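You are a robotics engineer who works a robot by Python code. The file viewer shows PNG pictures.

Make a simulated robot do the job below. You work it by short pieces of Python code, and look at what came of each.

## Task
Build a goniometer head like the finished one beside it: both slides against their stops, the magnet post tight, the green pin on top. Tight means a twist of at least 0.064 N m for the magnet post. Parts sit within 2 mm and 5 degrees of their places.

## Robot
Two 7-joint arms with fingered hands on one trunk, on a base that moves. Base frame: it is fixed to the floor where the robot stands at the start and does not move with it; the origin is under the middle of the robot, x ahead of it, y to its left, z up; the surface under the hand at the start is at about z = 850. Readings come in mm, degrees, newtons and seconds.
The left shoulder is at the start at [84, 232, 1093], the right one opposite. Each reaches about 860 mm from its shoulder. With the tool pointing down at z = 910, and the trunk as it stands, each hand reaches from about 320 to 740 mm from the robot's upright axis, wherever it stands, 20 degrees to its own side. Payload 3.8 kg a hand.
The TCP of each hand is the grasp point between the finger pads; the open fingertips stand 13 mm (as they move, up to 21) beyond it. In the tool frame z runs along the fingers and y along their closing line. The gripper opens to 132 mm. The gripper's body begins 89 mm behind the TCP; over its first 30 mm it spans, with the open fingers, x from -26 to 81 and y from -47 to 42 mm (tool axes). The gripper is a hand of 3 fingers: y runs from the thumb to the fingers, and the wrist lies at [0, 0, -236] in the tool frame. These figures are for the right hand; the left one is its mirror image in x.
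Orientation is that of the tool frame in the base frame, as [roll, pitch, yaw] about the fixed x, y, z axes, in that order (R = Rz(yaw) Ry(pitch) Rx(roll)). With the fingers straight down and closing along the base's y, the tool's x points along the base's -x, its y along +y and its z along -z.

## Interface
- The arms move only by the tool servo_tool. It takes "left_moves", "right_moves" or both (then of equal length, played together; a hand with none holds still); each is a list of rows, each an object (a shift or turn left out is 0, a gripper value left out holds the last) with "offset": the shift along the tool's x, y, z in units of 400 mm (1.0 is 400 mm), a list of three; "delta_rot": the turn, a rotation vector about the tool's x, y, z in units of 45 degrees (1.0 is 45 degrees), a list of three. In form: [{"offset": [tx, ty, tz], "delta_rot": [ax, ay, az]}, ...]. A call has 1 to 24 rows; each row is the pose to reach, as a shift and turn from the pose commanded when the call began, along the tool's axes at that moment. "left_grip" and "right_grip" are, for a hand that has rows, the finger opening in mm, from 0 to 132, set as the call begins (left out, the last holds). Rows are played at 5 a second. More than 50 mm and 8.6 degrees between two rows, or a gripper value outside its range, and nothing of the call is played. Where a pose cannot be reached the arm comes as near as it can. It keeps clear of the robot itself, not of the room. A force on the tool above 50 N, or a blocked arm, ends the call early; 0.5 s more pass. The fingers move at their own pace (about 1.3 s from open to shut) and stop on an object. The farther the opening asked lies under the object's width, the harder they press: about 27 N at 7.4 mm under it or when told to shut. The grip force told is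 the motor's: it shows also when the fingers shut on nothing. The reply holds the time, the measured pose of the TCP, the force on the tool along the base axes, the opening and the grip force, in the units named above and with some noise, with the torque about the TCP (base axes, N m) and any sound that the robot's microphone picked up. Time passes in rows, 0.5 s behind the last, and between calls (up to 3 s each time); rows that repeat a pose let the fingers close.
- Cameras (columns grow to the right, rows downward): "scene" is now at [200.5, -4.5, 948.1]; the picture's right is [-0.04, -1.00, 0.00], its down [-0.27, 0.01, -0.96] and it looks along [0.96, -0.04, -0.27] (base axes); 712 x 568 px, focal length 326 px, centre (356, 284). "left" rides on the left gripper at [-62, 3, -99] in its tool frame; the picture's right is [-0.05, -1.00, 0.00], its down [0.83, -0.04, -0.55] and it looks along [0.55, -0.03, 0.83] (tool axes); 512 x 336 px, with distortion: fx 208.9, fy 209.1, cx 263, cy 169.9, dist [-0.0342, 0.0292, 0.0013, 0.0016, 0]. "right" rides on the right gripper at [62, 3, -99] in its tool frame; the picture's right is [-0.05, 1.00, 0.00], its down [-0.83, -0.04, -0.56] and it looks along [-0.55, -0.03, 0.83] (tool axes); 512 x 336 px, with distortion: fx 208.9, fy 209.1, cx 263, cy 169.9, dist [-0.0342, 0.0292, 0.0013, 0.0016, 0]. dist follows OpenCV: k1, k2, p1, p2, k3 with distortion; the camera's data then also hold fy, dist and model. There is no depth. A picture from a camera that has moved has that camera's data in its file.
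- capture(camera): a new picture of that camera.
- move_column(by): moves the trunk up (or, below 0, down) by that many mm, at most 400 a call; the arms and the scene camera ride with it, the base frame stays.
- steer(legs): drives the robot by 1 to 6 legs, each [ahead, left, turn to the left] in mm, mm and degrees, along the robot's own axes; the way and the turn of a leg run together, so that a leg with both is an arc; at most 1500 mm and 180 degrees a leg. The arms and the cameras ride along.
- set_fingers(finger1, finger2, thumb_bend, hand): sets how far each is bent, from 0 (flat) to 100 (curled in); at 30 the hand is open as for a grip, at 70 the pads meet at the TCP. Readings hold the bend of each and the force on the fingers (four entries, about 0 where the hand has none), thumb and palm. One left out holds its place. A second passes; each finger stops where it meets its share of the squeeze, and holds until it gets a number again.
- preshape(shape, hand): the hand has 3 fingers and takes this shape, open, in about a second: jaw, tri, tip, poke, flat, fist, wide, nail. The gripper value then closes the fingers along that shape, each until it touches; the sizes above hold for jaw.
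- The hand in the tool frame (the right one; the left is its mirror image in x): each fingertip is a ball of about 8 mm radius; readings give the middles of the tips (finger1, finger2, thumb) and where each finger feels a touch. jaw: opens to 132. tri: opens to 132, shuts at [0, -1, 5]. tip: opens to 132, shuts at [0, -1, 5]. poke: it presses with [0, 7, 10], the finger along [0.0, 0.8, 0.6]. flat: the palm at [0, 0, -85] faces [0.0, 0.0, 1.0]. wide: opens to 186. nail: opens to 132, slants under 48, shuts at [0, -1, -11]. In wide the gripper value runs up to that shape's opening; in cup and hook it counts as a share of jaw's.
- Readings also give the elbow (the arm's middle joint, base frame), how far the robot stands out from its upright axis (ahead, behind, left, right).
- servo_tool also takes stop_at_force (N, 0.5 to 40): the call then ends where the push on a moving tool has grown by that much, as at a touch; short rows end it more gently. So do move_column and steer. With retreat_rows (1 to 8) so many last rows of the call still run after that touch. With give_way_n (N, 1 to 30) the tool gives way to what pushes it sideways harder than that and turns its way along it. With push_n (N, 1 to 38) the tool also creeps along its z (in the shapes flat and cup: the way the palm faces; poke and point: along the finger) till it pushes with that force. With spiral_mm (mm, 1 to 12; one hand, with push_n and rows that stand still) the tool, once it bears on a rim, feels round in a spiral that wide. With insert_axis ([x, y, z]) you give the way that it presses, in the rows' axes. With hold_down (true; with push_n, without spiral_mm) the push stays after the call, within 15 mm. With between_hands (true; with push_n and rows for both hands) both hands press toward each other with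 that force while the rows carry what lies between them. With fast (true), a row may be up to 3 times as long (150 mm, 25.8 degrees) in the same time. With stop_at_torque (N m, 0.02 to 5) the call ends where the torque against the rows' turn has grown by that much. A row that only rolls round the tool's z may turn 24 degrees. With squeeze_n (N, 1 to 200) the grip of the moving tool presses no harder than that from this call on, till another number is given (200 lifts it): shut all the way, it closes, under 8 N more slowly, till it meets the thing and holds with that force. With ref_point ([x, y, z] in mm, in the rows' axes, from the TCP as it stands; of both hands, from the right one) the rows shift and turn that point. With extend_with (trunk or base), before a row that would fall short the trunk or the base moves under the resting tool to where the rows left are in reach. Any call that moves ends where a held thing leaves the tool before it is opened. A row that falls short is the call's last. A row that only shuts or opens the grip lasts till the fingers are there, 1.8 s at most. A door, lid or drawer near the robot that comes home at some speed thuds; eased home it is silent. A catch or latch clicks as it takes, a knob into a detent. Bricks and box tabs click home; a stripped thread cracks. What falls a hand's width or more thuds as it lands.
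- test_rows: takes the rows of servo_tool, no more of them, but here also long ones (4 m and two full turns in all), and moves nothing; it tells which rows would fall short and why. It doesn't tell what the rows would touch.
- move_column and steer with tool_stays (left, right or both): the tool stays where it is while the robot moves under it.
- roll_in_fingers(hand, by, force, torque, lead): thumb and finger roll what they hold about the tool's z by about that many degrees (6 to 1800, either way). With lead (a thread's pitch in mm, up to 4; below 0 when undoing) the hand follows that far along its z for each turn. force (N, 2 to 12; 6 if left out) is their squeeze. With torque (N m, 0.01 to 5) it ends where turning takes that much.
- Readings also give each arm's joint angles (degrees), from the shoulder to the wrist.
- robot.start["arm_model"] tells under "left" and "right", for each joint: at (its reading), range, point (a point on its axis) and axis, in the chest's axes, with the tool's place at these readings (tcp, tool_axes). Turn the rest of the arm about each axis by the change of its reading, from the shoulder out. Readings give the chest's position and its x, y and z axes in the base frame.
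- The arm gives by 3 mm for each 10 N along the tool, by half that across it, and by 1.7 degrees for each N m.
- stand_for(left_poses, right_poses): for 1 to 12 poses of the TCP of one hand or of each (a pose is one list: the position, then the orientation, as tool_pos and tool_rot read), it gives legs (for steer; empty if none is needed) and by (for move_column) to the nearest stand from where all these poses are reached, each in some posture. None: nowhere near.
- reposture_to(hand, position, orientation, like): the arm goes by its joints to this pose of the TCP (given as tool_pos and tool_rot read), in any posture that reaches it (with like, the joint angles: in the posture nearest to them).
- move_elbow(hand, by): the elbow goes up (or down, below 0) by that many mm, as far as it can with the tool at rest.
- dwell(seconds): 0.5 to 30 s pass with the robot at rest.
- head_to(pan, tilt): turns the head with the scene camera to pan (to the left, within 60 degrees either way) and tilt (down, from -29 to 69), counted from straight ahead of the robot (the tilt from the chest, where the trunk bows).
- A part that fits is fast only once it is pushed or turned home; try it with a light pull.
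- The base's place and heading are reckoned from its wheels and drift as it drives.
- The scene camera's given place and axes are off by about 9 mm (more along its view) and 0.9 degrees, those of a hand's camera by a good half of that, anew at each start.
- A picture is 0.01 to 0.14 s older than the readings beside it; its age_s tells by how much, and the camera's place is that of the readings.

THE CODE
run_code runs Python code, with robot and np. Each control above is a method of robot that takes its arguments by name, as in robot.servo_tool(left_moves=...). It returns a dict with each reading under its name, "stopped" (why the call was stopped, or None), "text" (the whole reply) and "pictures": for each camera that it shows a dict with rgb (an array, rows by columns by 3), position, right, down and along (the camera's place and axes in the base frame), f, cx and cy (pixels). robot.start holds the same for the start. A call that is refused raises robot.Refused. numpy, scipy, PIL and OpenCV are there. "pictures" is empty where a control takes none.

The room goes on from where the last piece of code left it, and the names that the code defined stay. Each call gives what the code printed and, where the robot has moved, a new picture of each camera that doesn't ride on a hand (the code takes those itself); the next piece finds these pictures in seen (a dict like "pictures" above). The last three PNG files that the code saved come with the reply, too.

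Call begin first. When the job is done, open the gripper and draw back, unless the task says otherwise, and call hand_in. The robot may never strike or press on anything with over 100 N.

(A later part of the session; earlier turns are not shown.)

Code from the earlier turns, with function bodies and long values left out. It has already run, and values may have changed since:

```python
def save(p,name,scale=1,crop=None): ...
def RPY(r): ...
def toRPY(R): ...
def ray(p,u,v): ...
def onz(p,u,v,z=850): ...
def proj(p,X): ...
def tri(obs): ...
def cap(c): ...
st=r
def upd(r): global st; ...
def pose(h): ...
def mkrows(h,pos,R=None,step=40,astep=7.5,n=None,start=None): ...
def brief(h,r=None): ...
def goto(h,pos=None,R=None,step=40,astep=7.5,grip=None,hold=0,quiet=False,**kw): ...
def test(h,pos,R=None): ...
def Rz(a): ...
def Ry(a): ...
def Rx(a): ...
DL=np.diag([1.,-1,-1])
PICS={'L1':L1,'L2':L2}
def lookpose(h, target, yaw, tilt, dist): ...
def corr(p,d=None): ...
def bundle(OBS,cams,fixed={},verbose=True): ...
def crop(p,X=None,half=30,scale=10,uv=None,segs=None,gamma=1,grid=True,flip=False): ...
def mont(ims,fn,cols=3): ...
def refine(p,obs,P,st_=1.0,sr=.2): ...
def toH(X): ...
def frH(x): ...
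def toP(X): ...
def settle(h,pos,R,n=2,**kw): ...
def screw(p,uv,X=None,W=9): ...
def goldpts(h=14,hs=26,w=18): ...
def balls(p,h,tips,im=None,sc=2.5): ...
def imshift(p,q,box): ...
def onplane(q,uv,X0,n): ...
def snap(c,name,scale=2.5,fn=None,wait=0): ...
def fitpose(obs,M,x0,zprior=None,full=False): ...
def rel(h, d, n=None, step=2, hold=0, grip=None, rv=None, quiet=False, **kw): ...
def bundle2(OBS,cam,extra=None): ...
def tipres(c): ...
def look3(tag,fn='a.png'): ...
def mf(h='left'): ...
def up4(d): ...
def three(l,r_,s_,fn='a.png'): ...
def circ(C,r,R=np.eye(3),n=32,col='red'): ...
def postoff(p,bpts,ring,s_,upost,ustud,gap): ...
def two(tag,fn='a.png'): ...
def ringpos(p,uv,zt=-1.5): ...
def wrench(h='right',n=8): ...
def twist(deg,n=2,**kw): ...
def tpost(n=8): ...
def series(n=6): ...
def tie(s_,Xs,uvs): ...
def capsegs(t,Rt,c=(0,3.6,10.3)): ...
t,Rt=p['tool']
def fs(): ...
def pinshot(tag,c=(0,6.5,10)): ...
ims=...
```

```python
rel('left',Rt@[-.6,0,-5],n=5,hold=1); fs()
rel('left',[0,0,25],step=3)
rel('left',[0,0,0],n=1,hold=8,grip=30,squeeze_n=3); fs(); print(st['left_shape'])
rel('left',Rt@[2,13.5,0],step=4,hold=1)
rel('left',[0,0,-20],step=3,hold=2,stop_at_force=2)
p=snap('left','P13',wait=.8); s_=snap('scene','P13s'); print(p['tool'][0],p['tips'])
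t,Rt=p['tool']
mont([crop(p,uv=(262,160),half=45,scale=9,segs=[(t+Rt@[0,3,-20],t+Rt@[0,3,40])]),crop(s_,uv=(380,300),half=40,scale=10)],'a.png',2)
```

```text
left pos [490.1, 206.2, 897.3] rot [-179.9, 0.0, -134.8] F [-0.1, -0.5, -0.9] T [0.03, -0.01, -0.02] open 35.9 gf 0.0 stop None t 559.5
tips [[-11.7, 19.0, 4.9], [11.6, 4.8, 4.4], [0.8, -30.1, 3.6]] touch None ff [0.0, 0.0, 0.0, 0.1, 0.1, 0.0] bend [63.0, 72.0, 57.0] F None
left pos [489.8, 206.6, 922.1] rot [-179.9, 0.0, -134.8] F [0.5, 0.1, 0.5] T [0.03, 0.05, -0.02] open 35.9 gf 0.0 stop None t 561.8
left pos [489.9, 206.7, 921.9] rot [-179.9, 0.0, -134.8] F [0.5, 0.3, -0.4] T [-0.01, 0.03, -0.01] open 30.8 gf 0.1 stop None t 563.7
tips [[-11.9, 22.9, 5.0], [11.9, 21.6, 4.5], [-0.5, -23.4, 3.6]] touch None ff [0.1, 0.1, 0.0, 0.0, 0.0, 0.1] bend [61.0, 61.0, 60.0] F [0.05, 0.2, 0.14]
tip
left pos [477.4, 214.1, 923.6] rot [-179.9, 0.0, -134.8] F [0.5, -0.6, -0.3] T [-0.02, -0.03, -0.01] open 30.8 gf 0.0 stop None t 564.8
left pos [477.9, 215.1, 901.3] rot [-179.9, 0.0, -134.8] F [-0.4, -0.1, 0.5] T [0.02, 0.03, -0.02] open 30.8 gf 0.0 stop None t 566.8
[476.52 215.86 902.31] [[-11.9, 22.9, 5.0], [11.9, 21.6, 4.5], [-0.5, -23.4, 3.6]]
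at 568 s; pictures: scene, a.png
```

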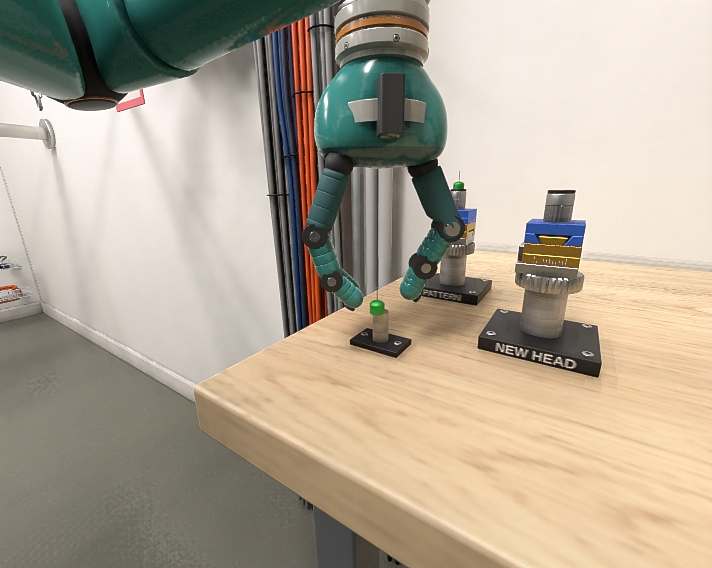

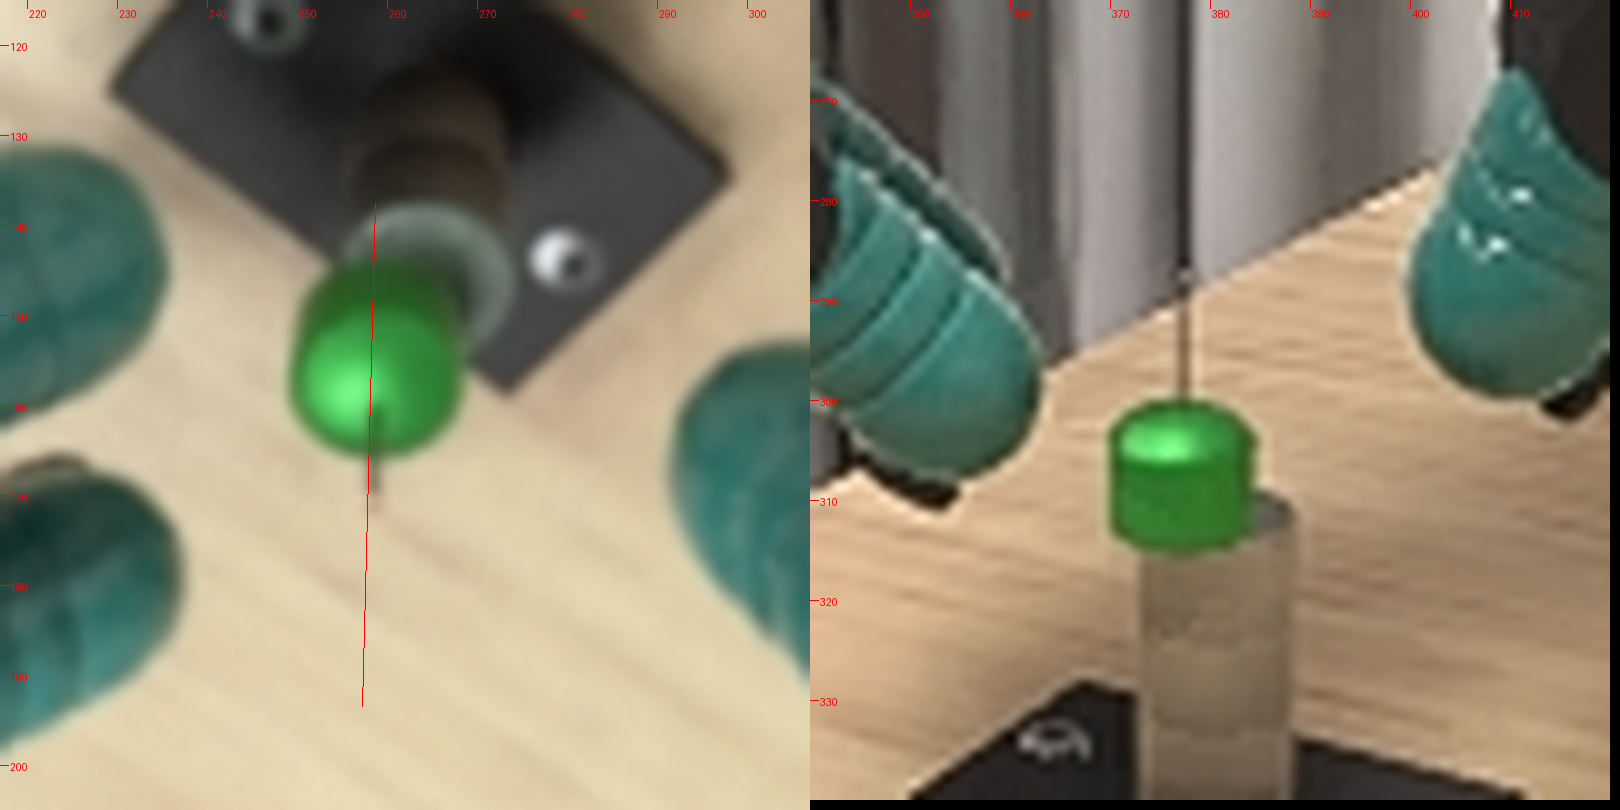

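```python
q=corr(p); ZB=881.3+(t[2]-902.3)*0
hc=onz(q,264.2,146.3,ZB); cf=onz(q,259,160,ZB+10.6); print('holder',Rt.T@(hc-t),'cap',Rt.T@(cf-t))
hs=[onz(q,*uv,856.5) for uv in [(246.8,117),(279.6,143.6)]]; print(np.linalg.norm(hs[0]-hs[1]),Rt.T@(np.mean(hs,0)-t))
o=Rt.T@(cf-hc); ang=np.degrees(np.arctan2(o[1],o[0])); print('offset',o,ang)
yawP=-134.8-(ang-28); print(yawP)
RN=Rz(yawP)@DL; GP=np.array([-6.1,-0.4,0])
tp=cf-RN@GP; tp[2]=900
d=tp-t
rel('left',d,n=6,hold=2,rv=[0,0,yawP+134.8],grip=30)
p=snap('left','P14',wait=.8); s_=snap('scene','P14s'); print(p['tool'][0],p['tips'])
t,Rt=p['tool']
mont([crop(p,uv=(262,150),half=45,scale=9,segs=capsegs(t,Rt,(GP[0],GP[1],t[2]-ZB))),crop(s_,uv=(380,300),half=40,scale=10)],'a.png',2)
```

```text
holder [-3.37 -0.52 21.  ] cap [ 0.28  2.48 10.42]
31.709156114899102 [-2.79 -0.55 45.8 ]
offset [  3.65   3.   -10.58] 39.465867910940204
-146.26586791094022
left pos [470.1, 213.1, 901.1] rot [-179.9, 0.0, -146.2] F [0.1, 0.1, 0.4] T [-0.01, -0.02, -0.04] open 30.8 gf 0.0 stop None t 569.3
[470.42 212.16 901.64] [[-11.9, 22.9, 5.0], [11.9, 21.6, 4.5], [-0.5, -23.4, 3.6]]
at 570 s; pictures: scene, a.png
```

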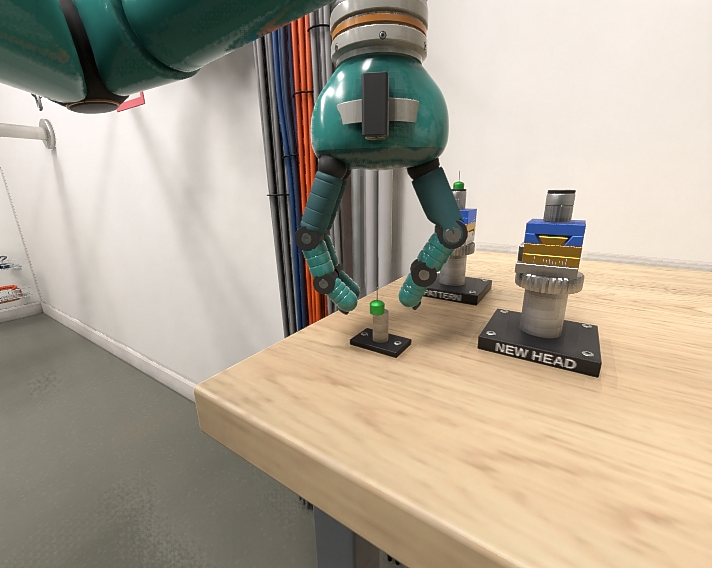

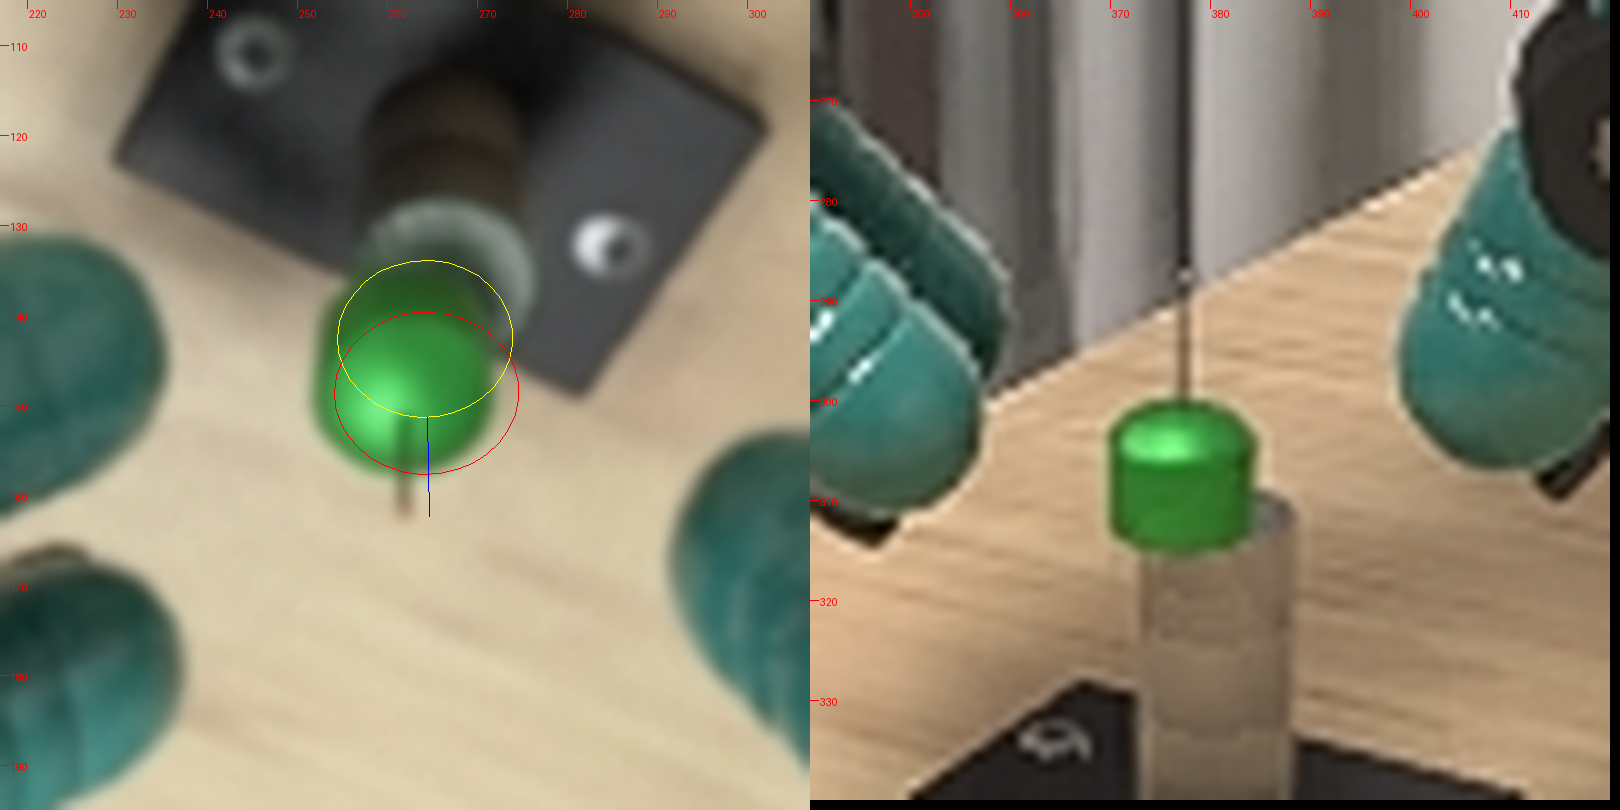

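```python
p=snap('left','R1',wait=.5,fn='a.png'); s_=snap('scene','R1s',fn='b.png',scale=1.5); fs()
t,Rt=p['tool']; print(t,pose('left')[0])
zb=(t[2]-ZB)
print('zb tool',zb)
ims=[crop(p,uv=(255,165),half=40,scale=8,segs=capsegs(t,Rt,(-6.1,1.2,zb))),crop(p,uv=(255,165),half=40,scale=8),crop(s_,uv=(380,298),half=32,scale=10)]
mont(ims,'c.png',3)
```

```text
tips [[-11.9, 22.9, 5.0], [11.9, 21.6, 4.5], [-0.5, -23.4, 3.6]] touch None ff [0.1, 0.0, 0.1, 0.0, 0.1, 0.1] bend [61.0, 61.0, 60.0] F [-0.19, -0.33, -0.21]
[470.43 212.16 901.64] [470. 213. 901.]
zb tool 20.33601699868143
at 571 s; pictures: scene, a.png, b.png, c.png
```

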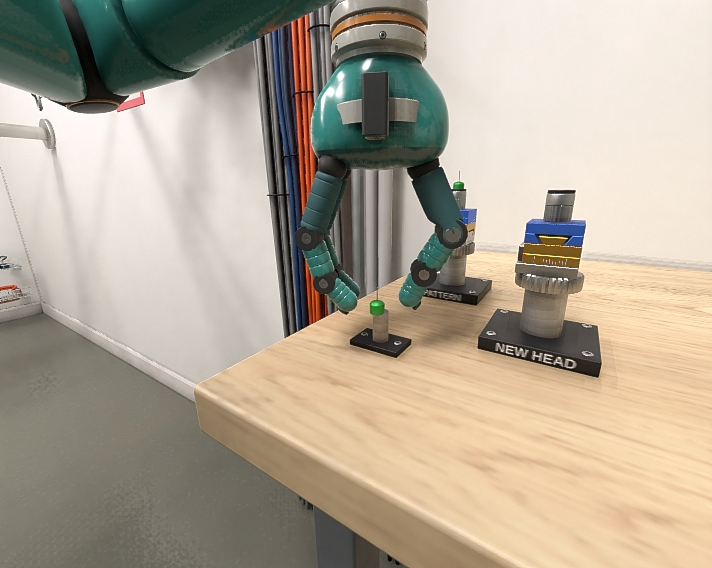

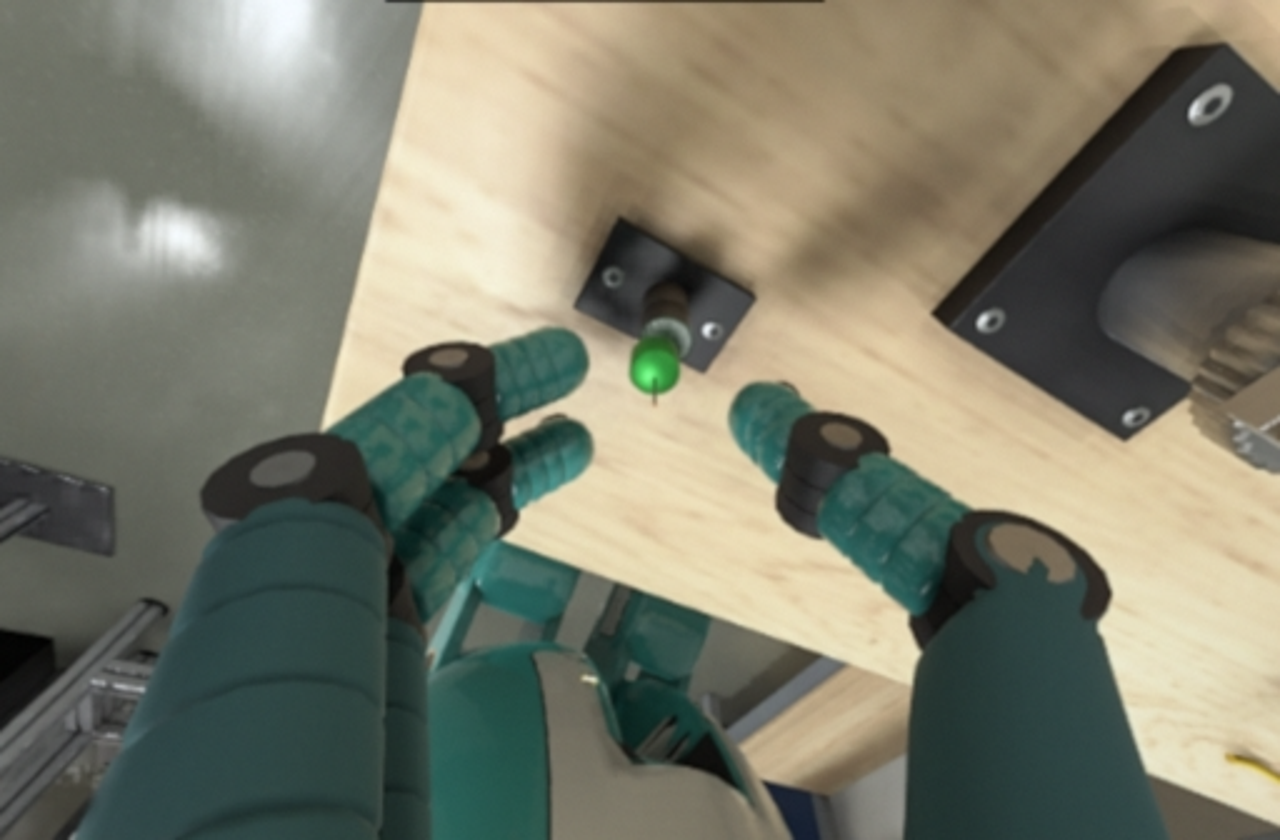

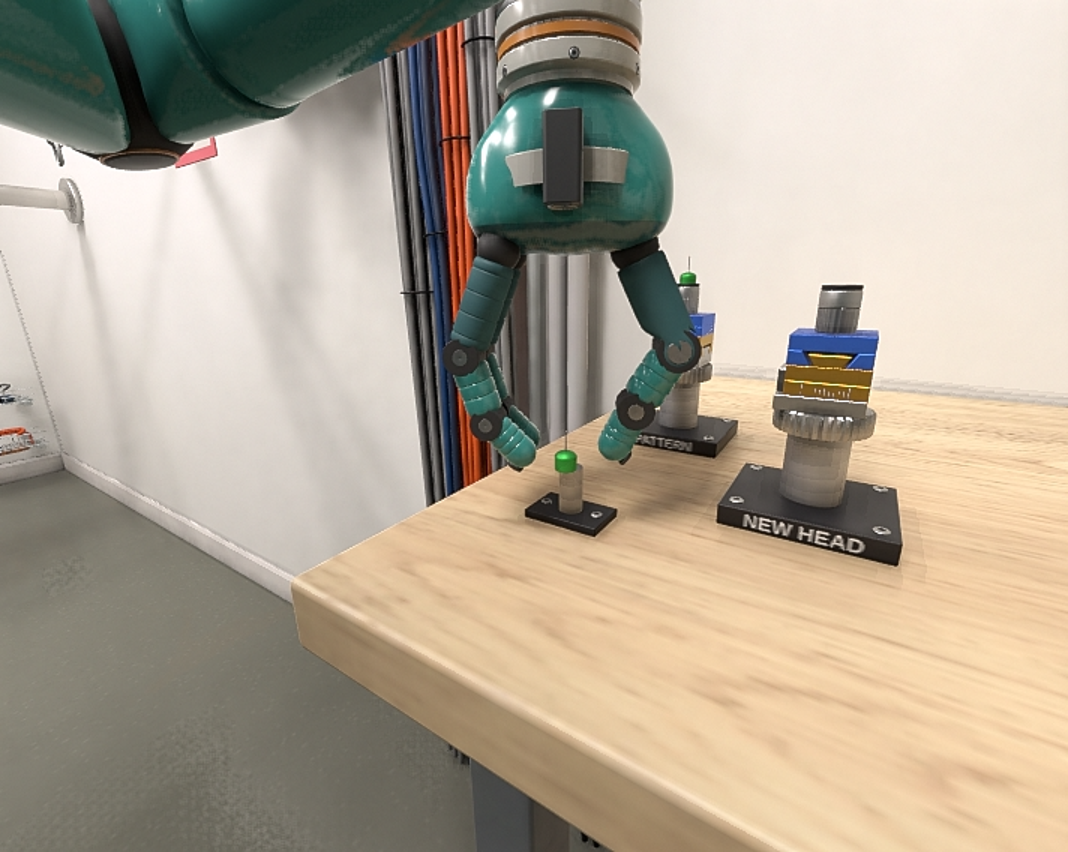

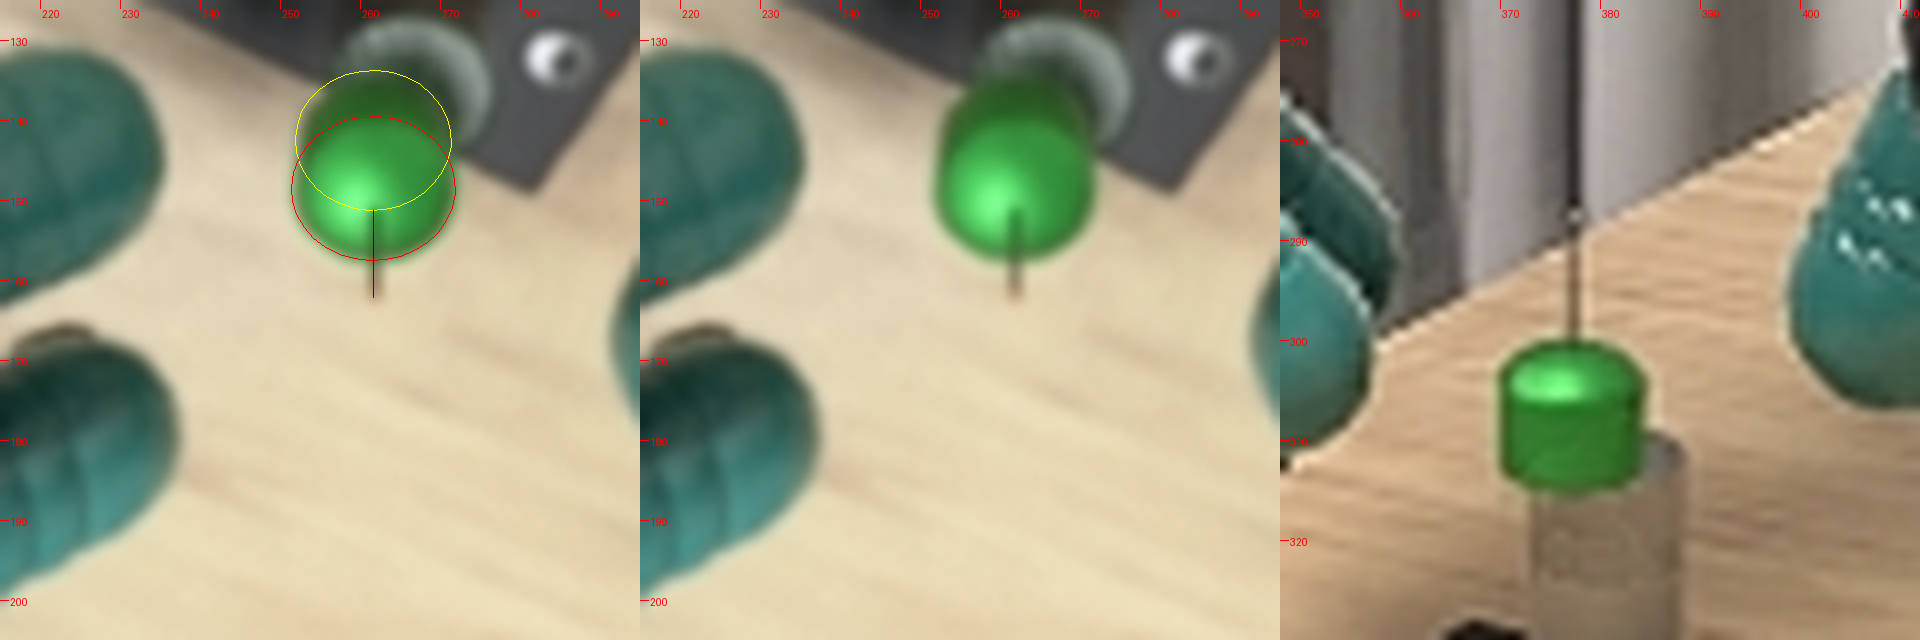

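```python
t,Rt=PICS['R1']['tool']
d=Rt@np.array([0,1.6,0]); d[2]=890.7-t[2]
rel('left',d,step=2,hold=2,stop_at_force=3)
p=snap('left','R2',wait=.5); s_=snap('scene','R2s'); fs()
t,Rt=p['tool']; zb=t[2]-ZB; print(t,zb)
ims=[crop(p,uv=(262,160),half=40,scale=8,segs=capsegs(t,Rt,(-6.1,-0.4,zb))),crop(p,uv=(262,160),half=40,scale=8),crop(s_,uv=(380,305),half=32,scale=10)]
mont(ims,'c.png',3)
```

```text
left pos [468.5, 212.8, 888.4] rot [180.0, 0.0, -146.2] F [0.9, -0.3, -0.3] T [0.0, -0.03, 0.0] open 30.8 gf 0.0 stop None t 572.4
tips [[-11.9, 22.9, 5.0], [11.9, 21.6, 4.5], [-0.5, -23.4, 3.6]] touch None ff [0.1, 0.0, 0.0, 0.0, 0.0, 0.0] bend [61.0, 61.0, 60.0] F [-0.39, -0.09, -0.08]
[468.8  214.19 889.81] 8.513629227946012
at 573 s; pictures: scene, c.png
```

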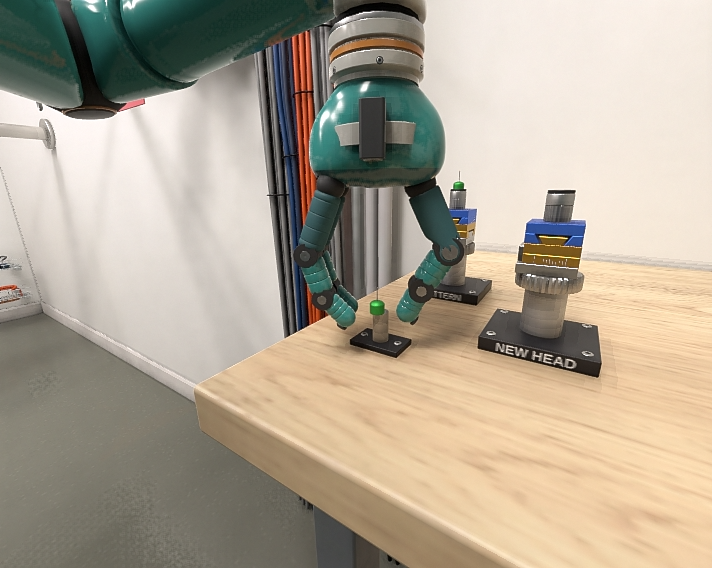

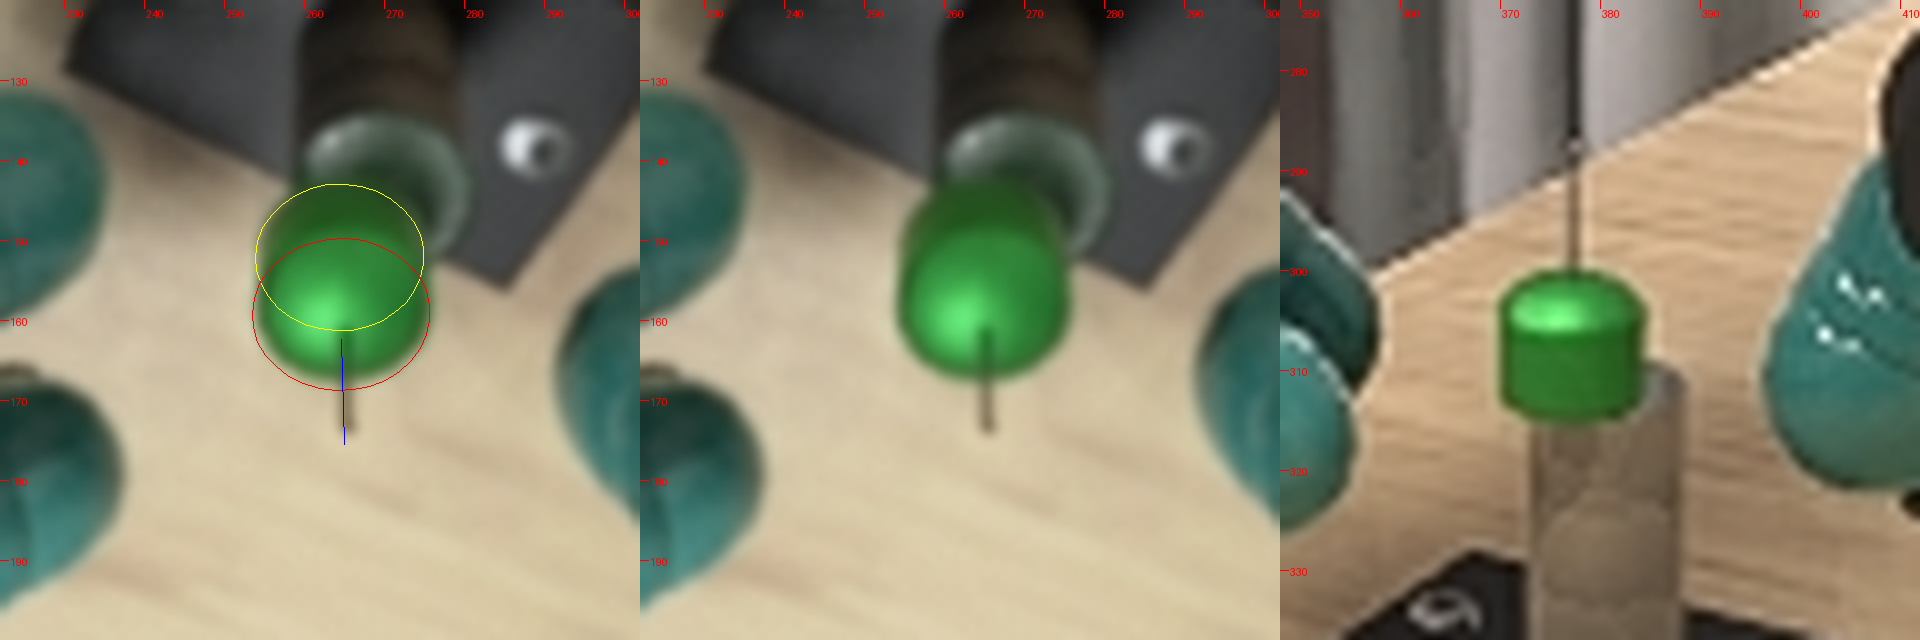

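```python
rel('left',[0,0,0],n=1,hold=6,grip=16,squeeze_n=2.5)
p=snap('left','R3',wait=.5); s_=snap('scene','R3s'); fs()
t,Rt=p['tool']; zb=t[2]-ZB; print(t,zb)
ims=[crop(p,uv=(262,160),half=40,scale=8,segs=capsegs(t,Rt,(-6.1,-0.4,9.5))),crop(p,uv=(262,160),half=40,scale=8),crop(s_,uv=(380,305),half=32,scale=10)]
mont(ims,'c.png',3)
```

```text
left pos [468.5, 212.9, 888.5] rot [180.0, 0.0, -146.2] F [0.3, 1.0, 0.1] T [0.01, -0.01, -0.04] open 16.2 gf 0.2 stop None t 575.3
tips [[-12.2, 15.7, 5.5], [11.9, 16.1, 4.6], [0.9, -16.6, 3.5]] touch None ff [0.1, 0.0, 0.0, 0.0, 0.0, 0.0] bend [65.0, 65.0, 65.0] F [-0.36, -0.22, -0.08]
[468.81 214.29 889.8 ] 8.502273295596638
at 576 s; pictures: scene, c.png
```

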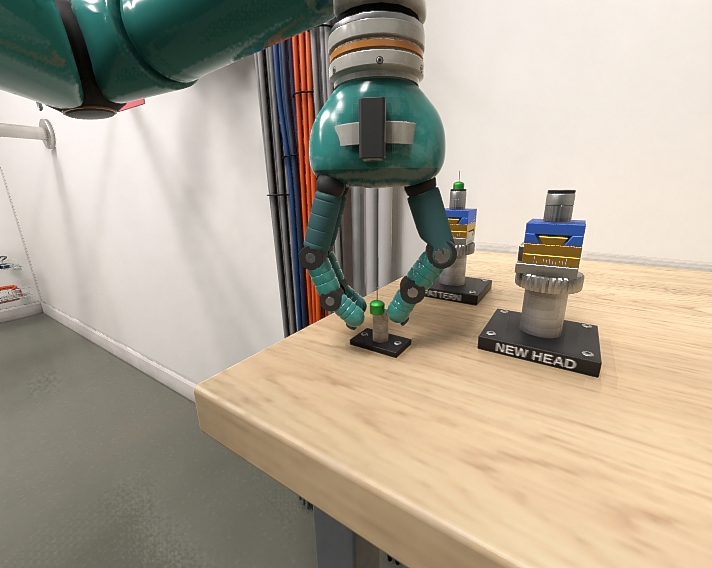

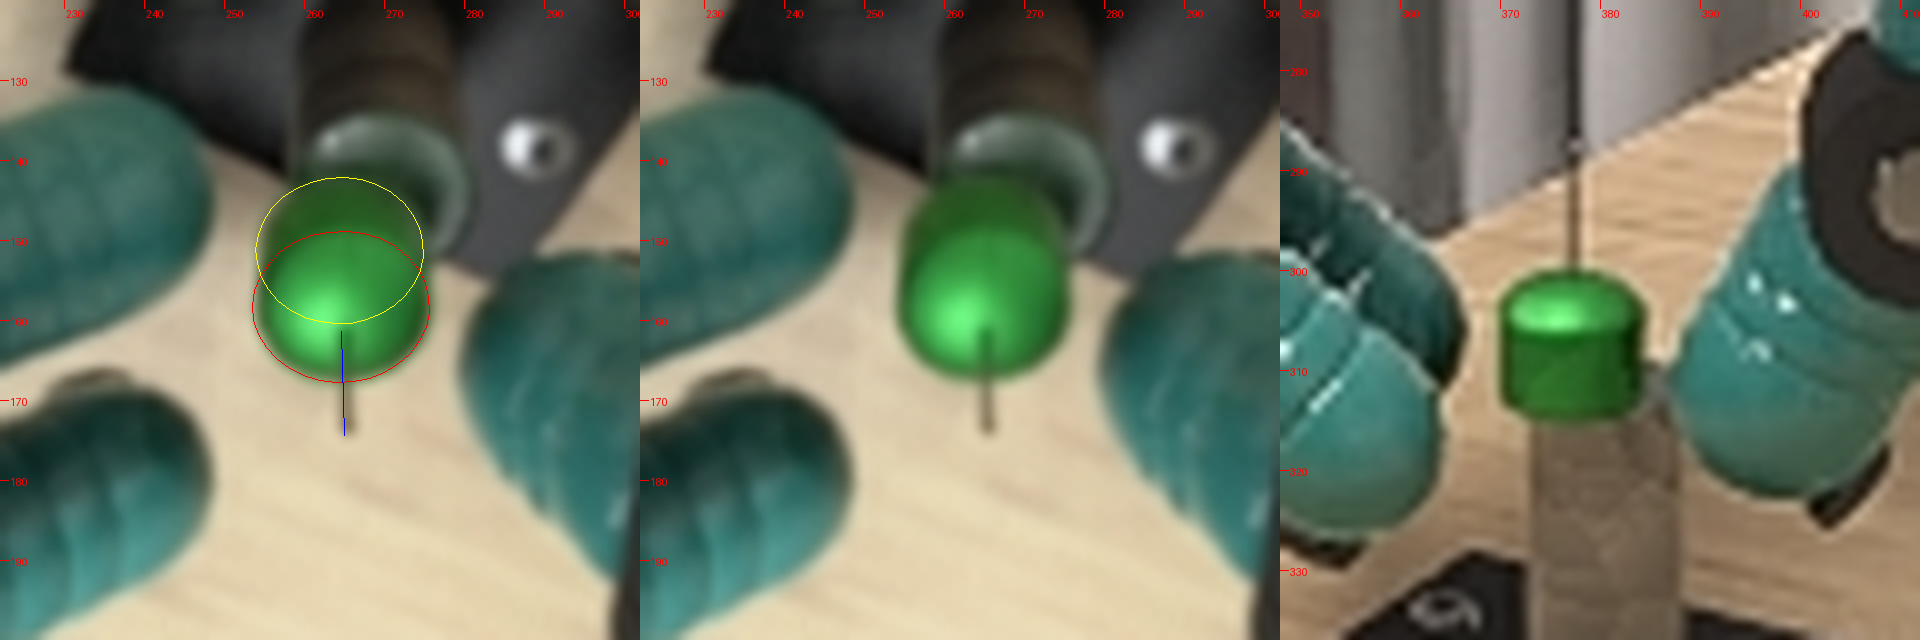

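```python
p=PICS['R3']; s_=PICS['R3s']; q=corr(s_); print(q['position'],s_['position'])
t,Rt=p['tool']
def ballsegs(q,X,r=8,col='red'):
    v=X-q['position']; v/=np.linalg.norm(v); e1=np.cross(v,q['down']);e1/=np.linalg.norm(e1);e2=np.cross(v,e1)
    P_=[X+r*(np.cos(a)*e1+np.sin(a)*e2) for a in np.linspace(0,2*np.pi,33)]
    return [(P_[i],P_[i+1],col) for i in range(32)]
tips=[(-12,16,5),(12,16,5),(0,-16.7,4)]
C=t+Rt@np.array([-6.1,-0.4,9.5])
print(proj(q,C), proj(q,C+[0,0,10.6]))
# shift so that the cap matches
o,d=ray(q,377.1,313.4); X=o+d*((C-o)@d)/(d@d); sh=X-C; print('shift',sh)
sg=capsegs(t+sh,Rt,(-6.1,-0.4,9.5))
for tp in tips: sg+=ballsegs(q,t+sh+Rt@np.array(tp))
sg2=capsegs(t,Rt,(-6.1,-0.4,9.5))
for tp in tips: sg2+=ballsegs(corr(p),t+Rt@np.array(tp))
mont([crop(s_,uv=(378,305),half=40,scale=10,segs=sg),crop(p,uv=(262,160),half=40,scale=10,segs=sg2)],'c.png',2)
```

```text
[277.3  68.5 970.1] [277.3  68.5 970.1]
[[371.28 307.23]] [[371.46 294.63]]
shift [ 1.39 -4.85 -4.49]
at 576 s; pictures: c.png
```

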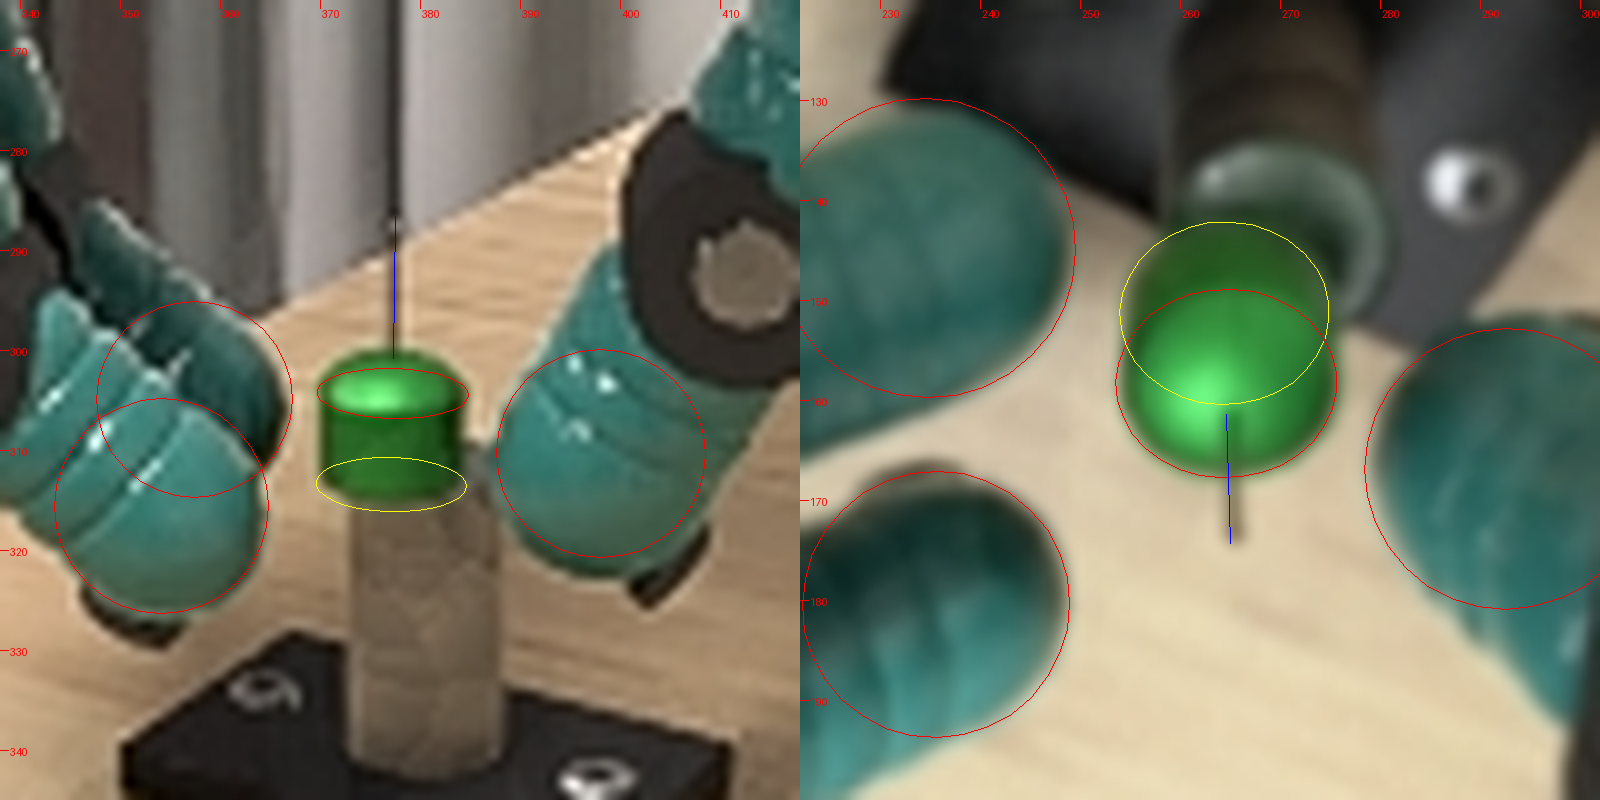

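```python
rel('left',[0,0,0],n=1,hold=8,grip=0,squeeze_n=2.5)
p=snap('left','R4',wait=.5); s_=snap('scene','R4s'); fs()
t,Rt=p['tool']; zb=t[2]-ZB; print(t,zb, st['left_opening'] if 'left_opening' in st else None)
ims=[crop(p,uv=(262,160),half=40,scale=8,segs=capsegs(t,Rt,(-6.1,-0.4,9.5))),crop(p,uv=(262,160),half=40,scale=8),crop(s_,uv=(380,305),half=32,scale=10)]
mont(ims,'c.png',3)
```

```text
left pos [468.6, 212.7, 888.7] rot [180.0, 0.0, -146.2] F [-0.2, 0.3, 0.5] T [-0.01, -0.01, 0.01] open 2.1 gf 2.8 stop None t 578.2
tips [[-12.1, 13.0, 6.3], [12.0, 6.5, 4.0], [-0.8, -10.2, 3.9]] touch [[-10.1, 7.1, 5.9], None, [-4.5, -3.7, 4.8]] ff [2.6, 0.0, 0.0, 0.1, 3.1, 0.0] bend [67.0, 71.0, 70.0] F [0.64, -0.34, 0.7]
[468.82 214.1  890.09] 8.790892097601954 2.1
at 579 s; pictures: scene, c.png
```

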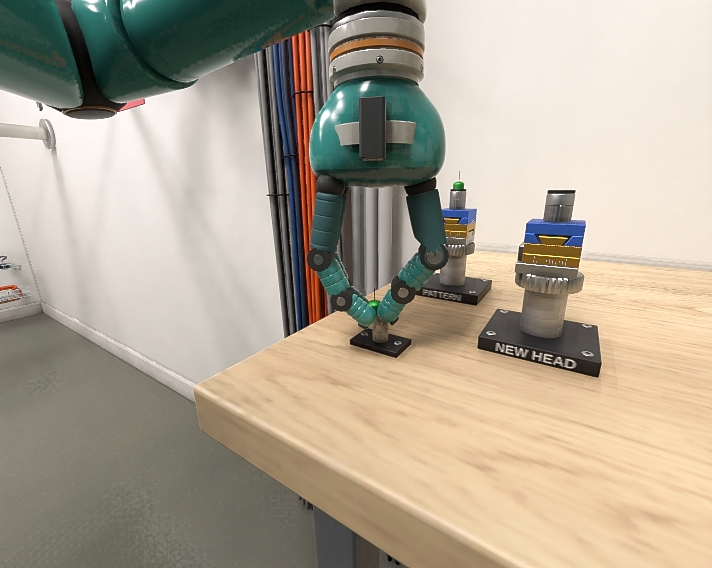

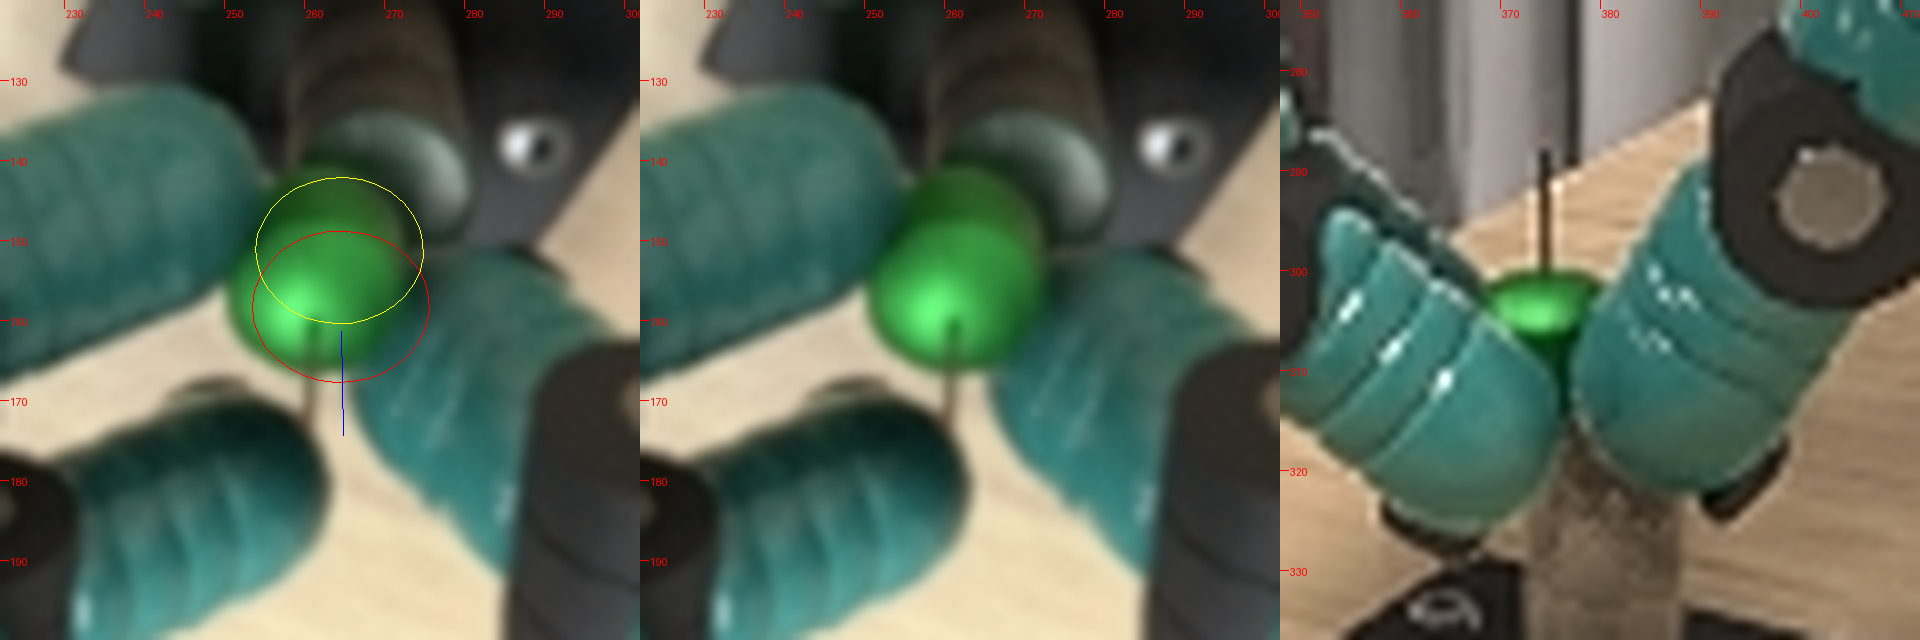

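```python
rel('left',[0,0,5],step=1,hold=2)
p=snap('left','R5',wait=.5); s_=snap('scene','R5s'); fs()
t,Rt=p['tool']; zb=t[2]-ZB; print(t,zb)
ims=[crop(p,uv=(262,160),half=40,scale=8,segs=capsegs(t,Rt,(-6.8,1.4,9.5))),crop(p,uv=(262,160),half=40,scale=8),crop(s_,uv=(380,305),half=32,scale=10)]
mont(ims,'c.png',3)
```

```text
left pos [469.9, 213.9, 894.0] rot [180.0, 0.0, -146.2] F [-0.4, 0.1, 0.1] T [0.03, 0.05, 0.03] open 2.1 gf 3.1 stop None t 580.2
tips [[-12.1, 13.0, 6.3], [12.0, 6.5, 4.0], [-0.8, -10.2, 3.9]] touch [[-9.5, 7.6, 6.2], None, [-4.4, -3.5, 5.7]] ff [2.5, 0.1, 0.1, 0.0, 2.5, 0.0] bend [67.0, 71.0, 70.0] F [0.14, -0.05, 0.18]
[469.66 213.64 894.59] 13.291447941796037
at 581 s; pictures: scene, c.png
```

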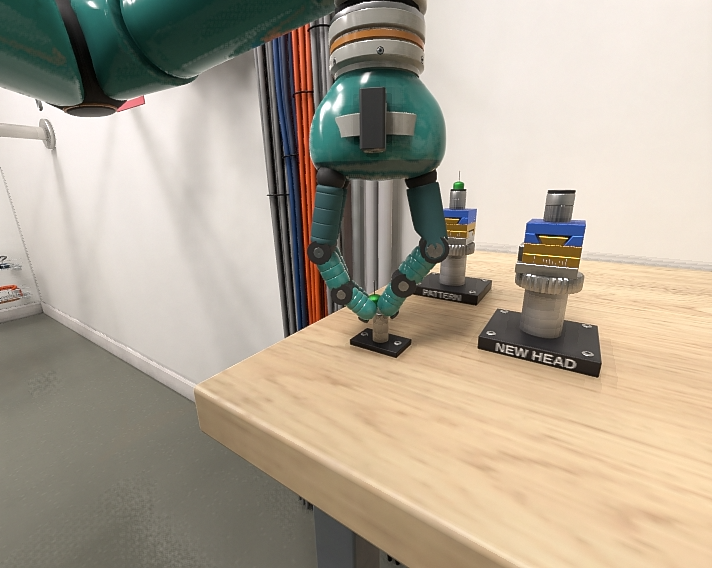

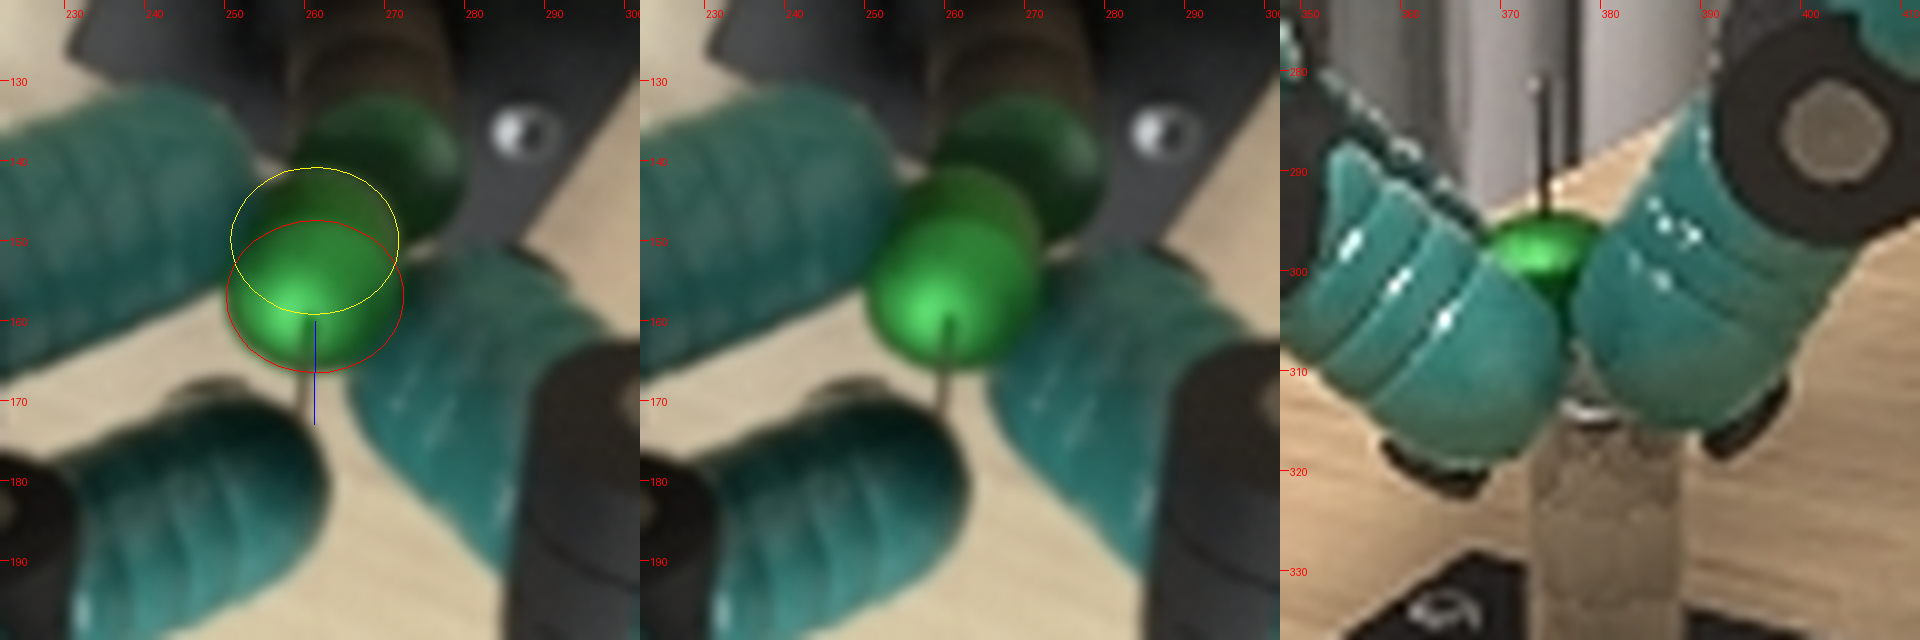

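```python
PSI=-205
RP=Rz(PSI)@DL
CAPT=np.array([-6.8,1.4,9.5])
tgt=np.array([563.5,116,969.])-RP@CAPT
print(tgt)
test('left',tgt+[0,0,35],RP); test('left',tgt,RP)
p=snap('left','R6',wait=3); s_=snap('scene','R6s'); fs()
t,Rt=p['tool']
ims=[crop(PICS['R5'],uv=(262,160),half=30,scale=10),crop(p,uv=(262,160),half=30,scale=10),crop(s_,uv=(378,298),half=30,scale=10)]
mont(ims,'c.png',3)
print(st['left_joints'] if 'left_joints' in st else [k for k in st])
```

```text
[556.75 117.6  978.5 ]
every row is in reach
left fingertips at the last pose, as now bent (base frame): [[574.0, 124.0, 1008.0], [549.0, 129.0, 1010.0], [553.0, 109.0, 1010.0]]
every row is in reach
left fingertips at the last pose, as now bent (base frame): [[573.0, 124.0, 973.0], [549.0, 129.0, 975.0], [553.0, 109.0, 975.0]]
tips [[-12.1, 13.0, 6.3], [12.0, 6.5, 4.0], [-0.8, -10.2, 3.9]] touch [[-10.0, 7.3, 7.0], None, [-3.9, -4.1, 4.6]] ff [2.5, 0.0, 0.1, 0.1, 2.5, 0.1] bend [67.0, 71.0, 70.0] F [0.1, 0.09, 0.0]
['stopped', 'text', 'time', 'left_tool_pos', 'left_tool_rot', 'left_wrist_force', 'left_mean force', 'left_torque', 'left_opening', 'left_finger_force', 'left_shape', 'left_bend', 'left_finger forces', 'left_fingertips', 'left_touch', 'left_joint angles', 'left_elbow', 'right_tool_pos', 'right_tool_rot', 'right_wrist_force', 'right_mean force', 'right_torque', 'right_opening', 'right_finger_force', 'right_shape', 'right_bend', 'right_finger forces', 'right_fingertips', 'right_joint angles', 'right_elbow', 'trunk travel left (down, up)', 'robot x, y, heading', 'stands out', 'chest position', 'chest axes', 'head pan, tilt', 'pictures']
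at 584 s; pictures: scene, c.png
```

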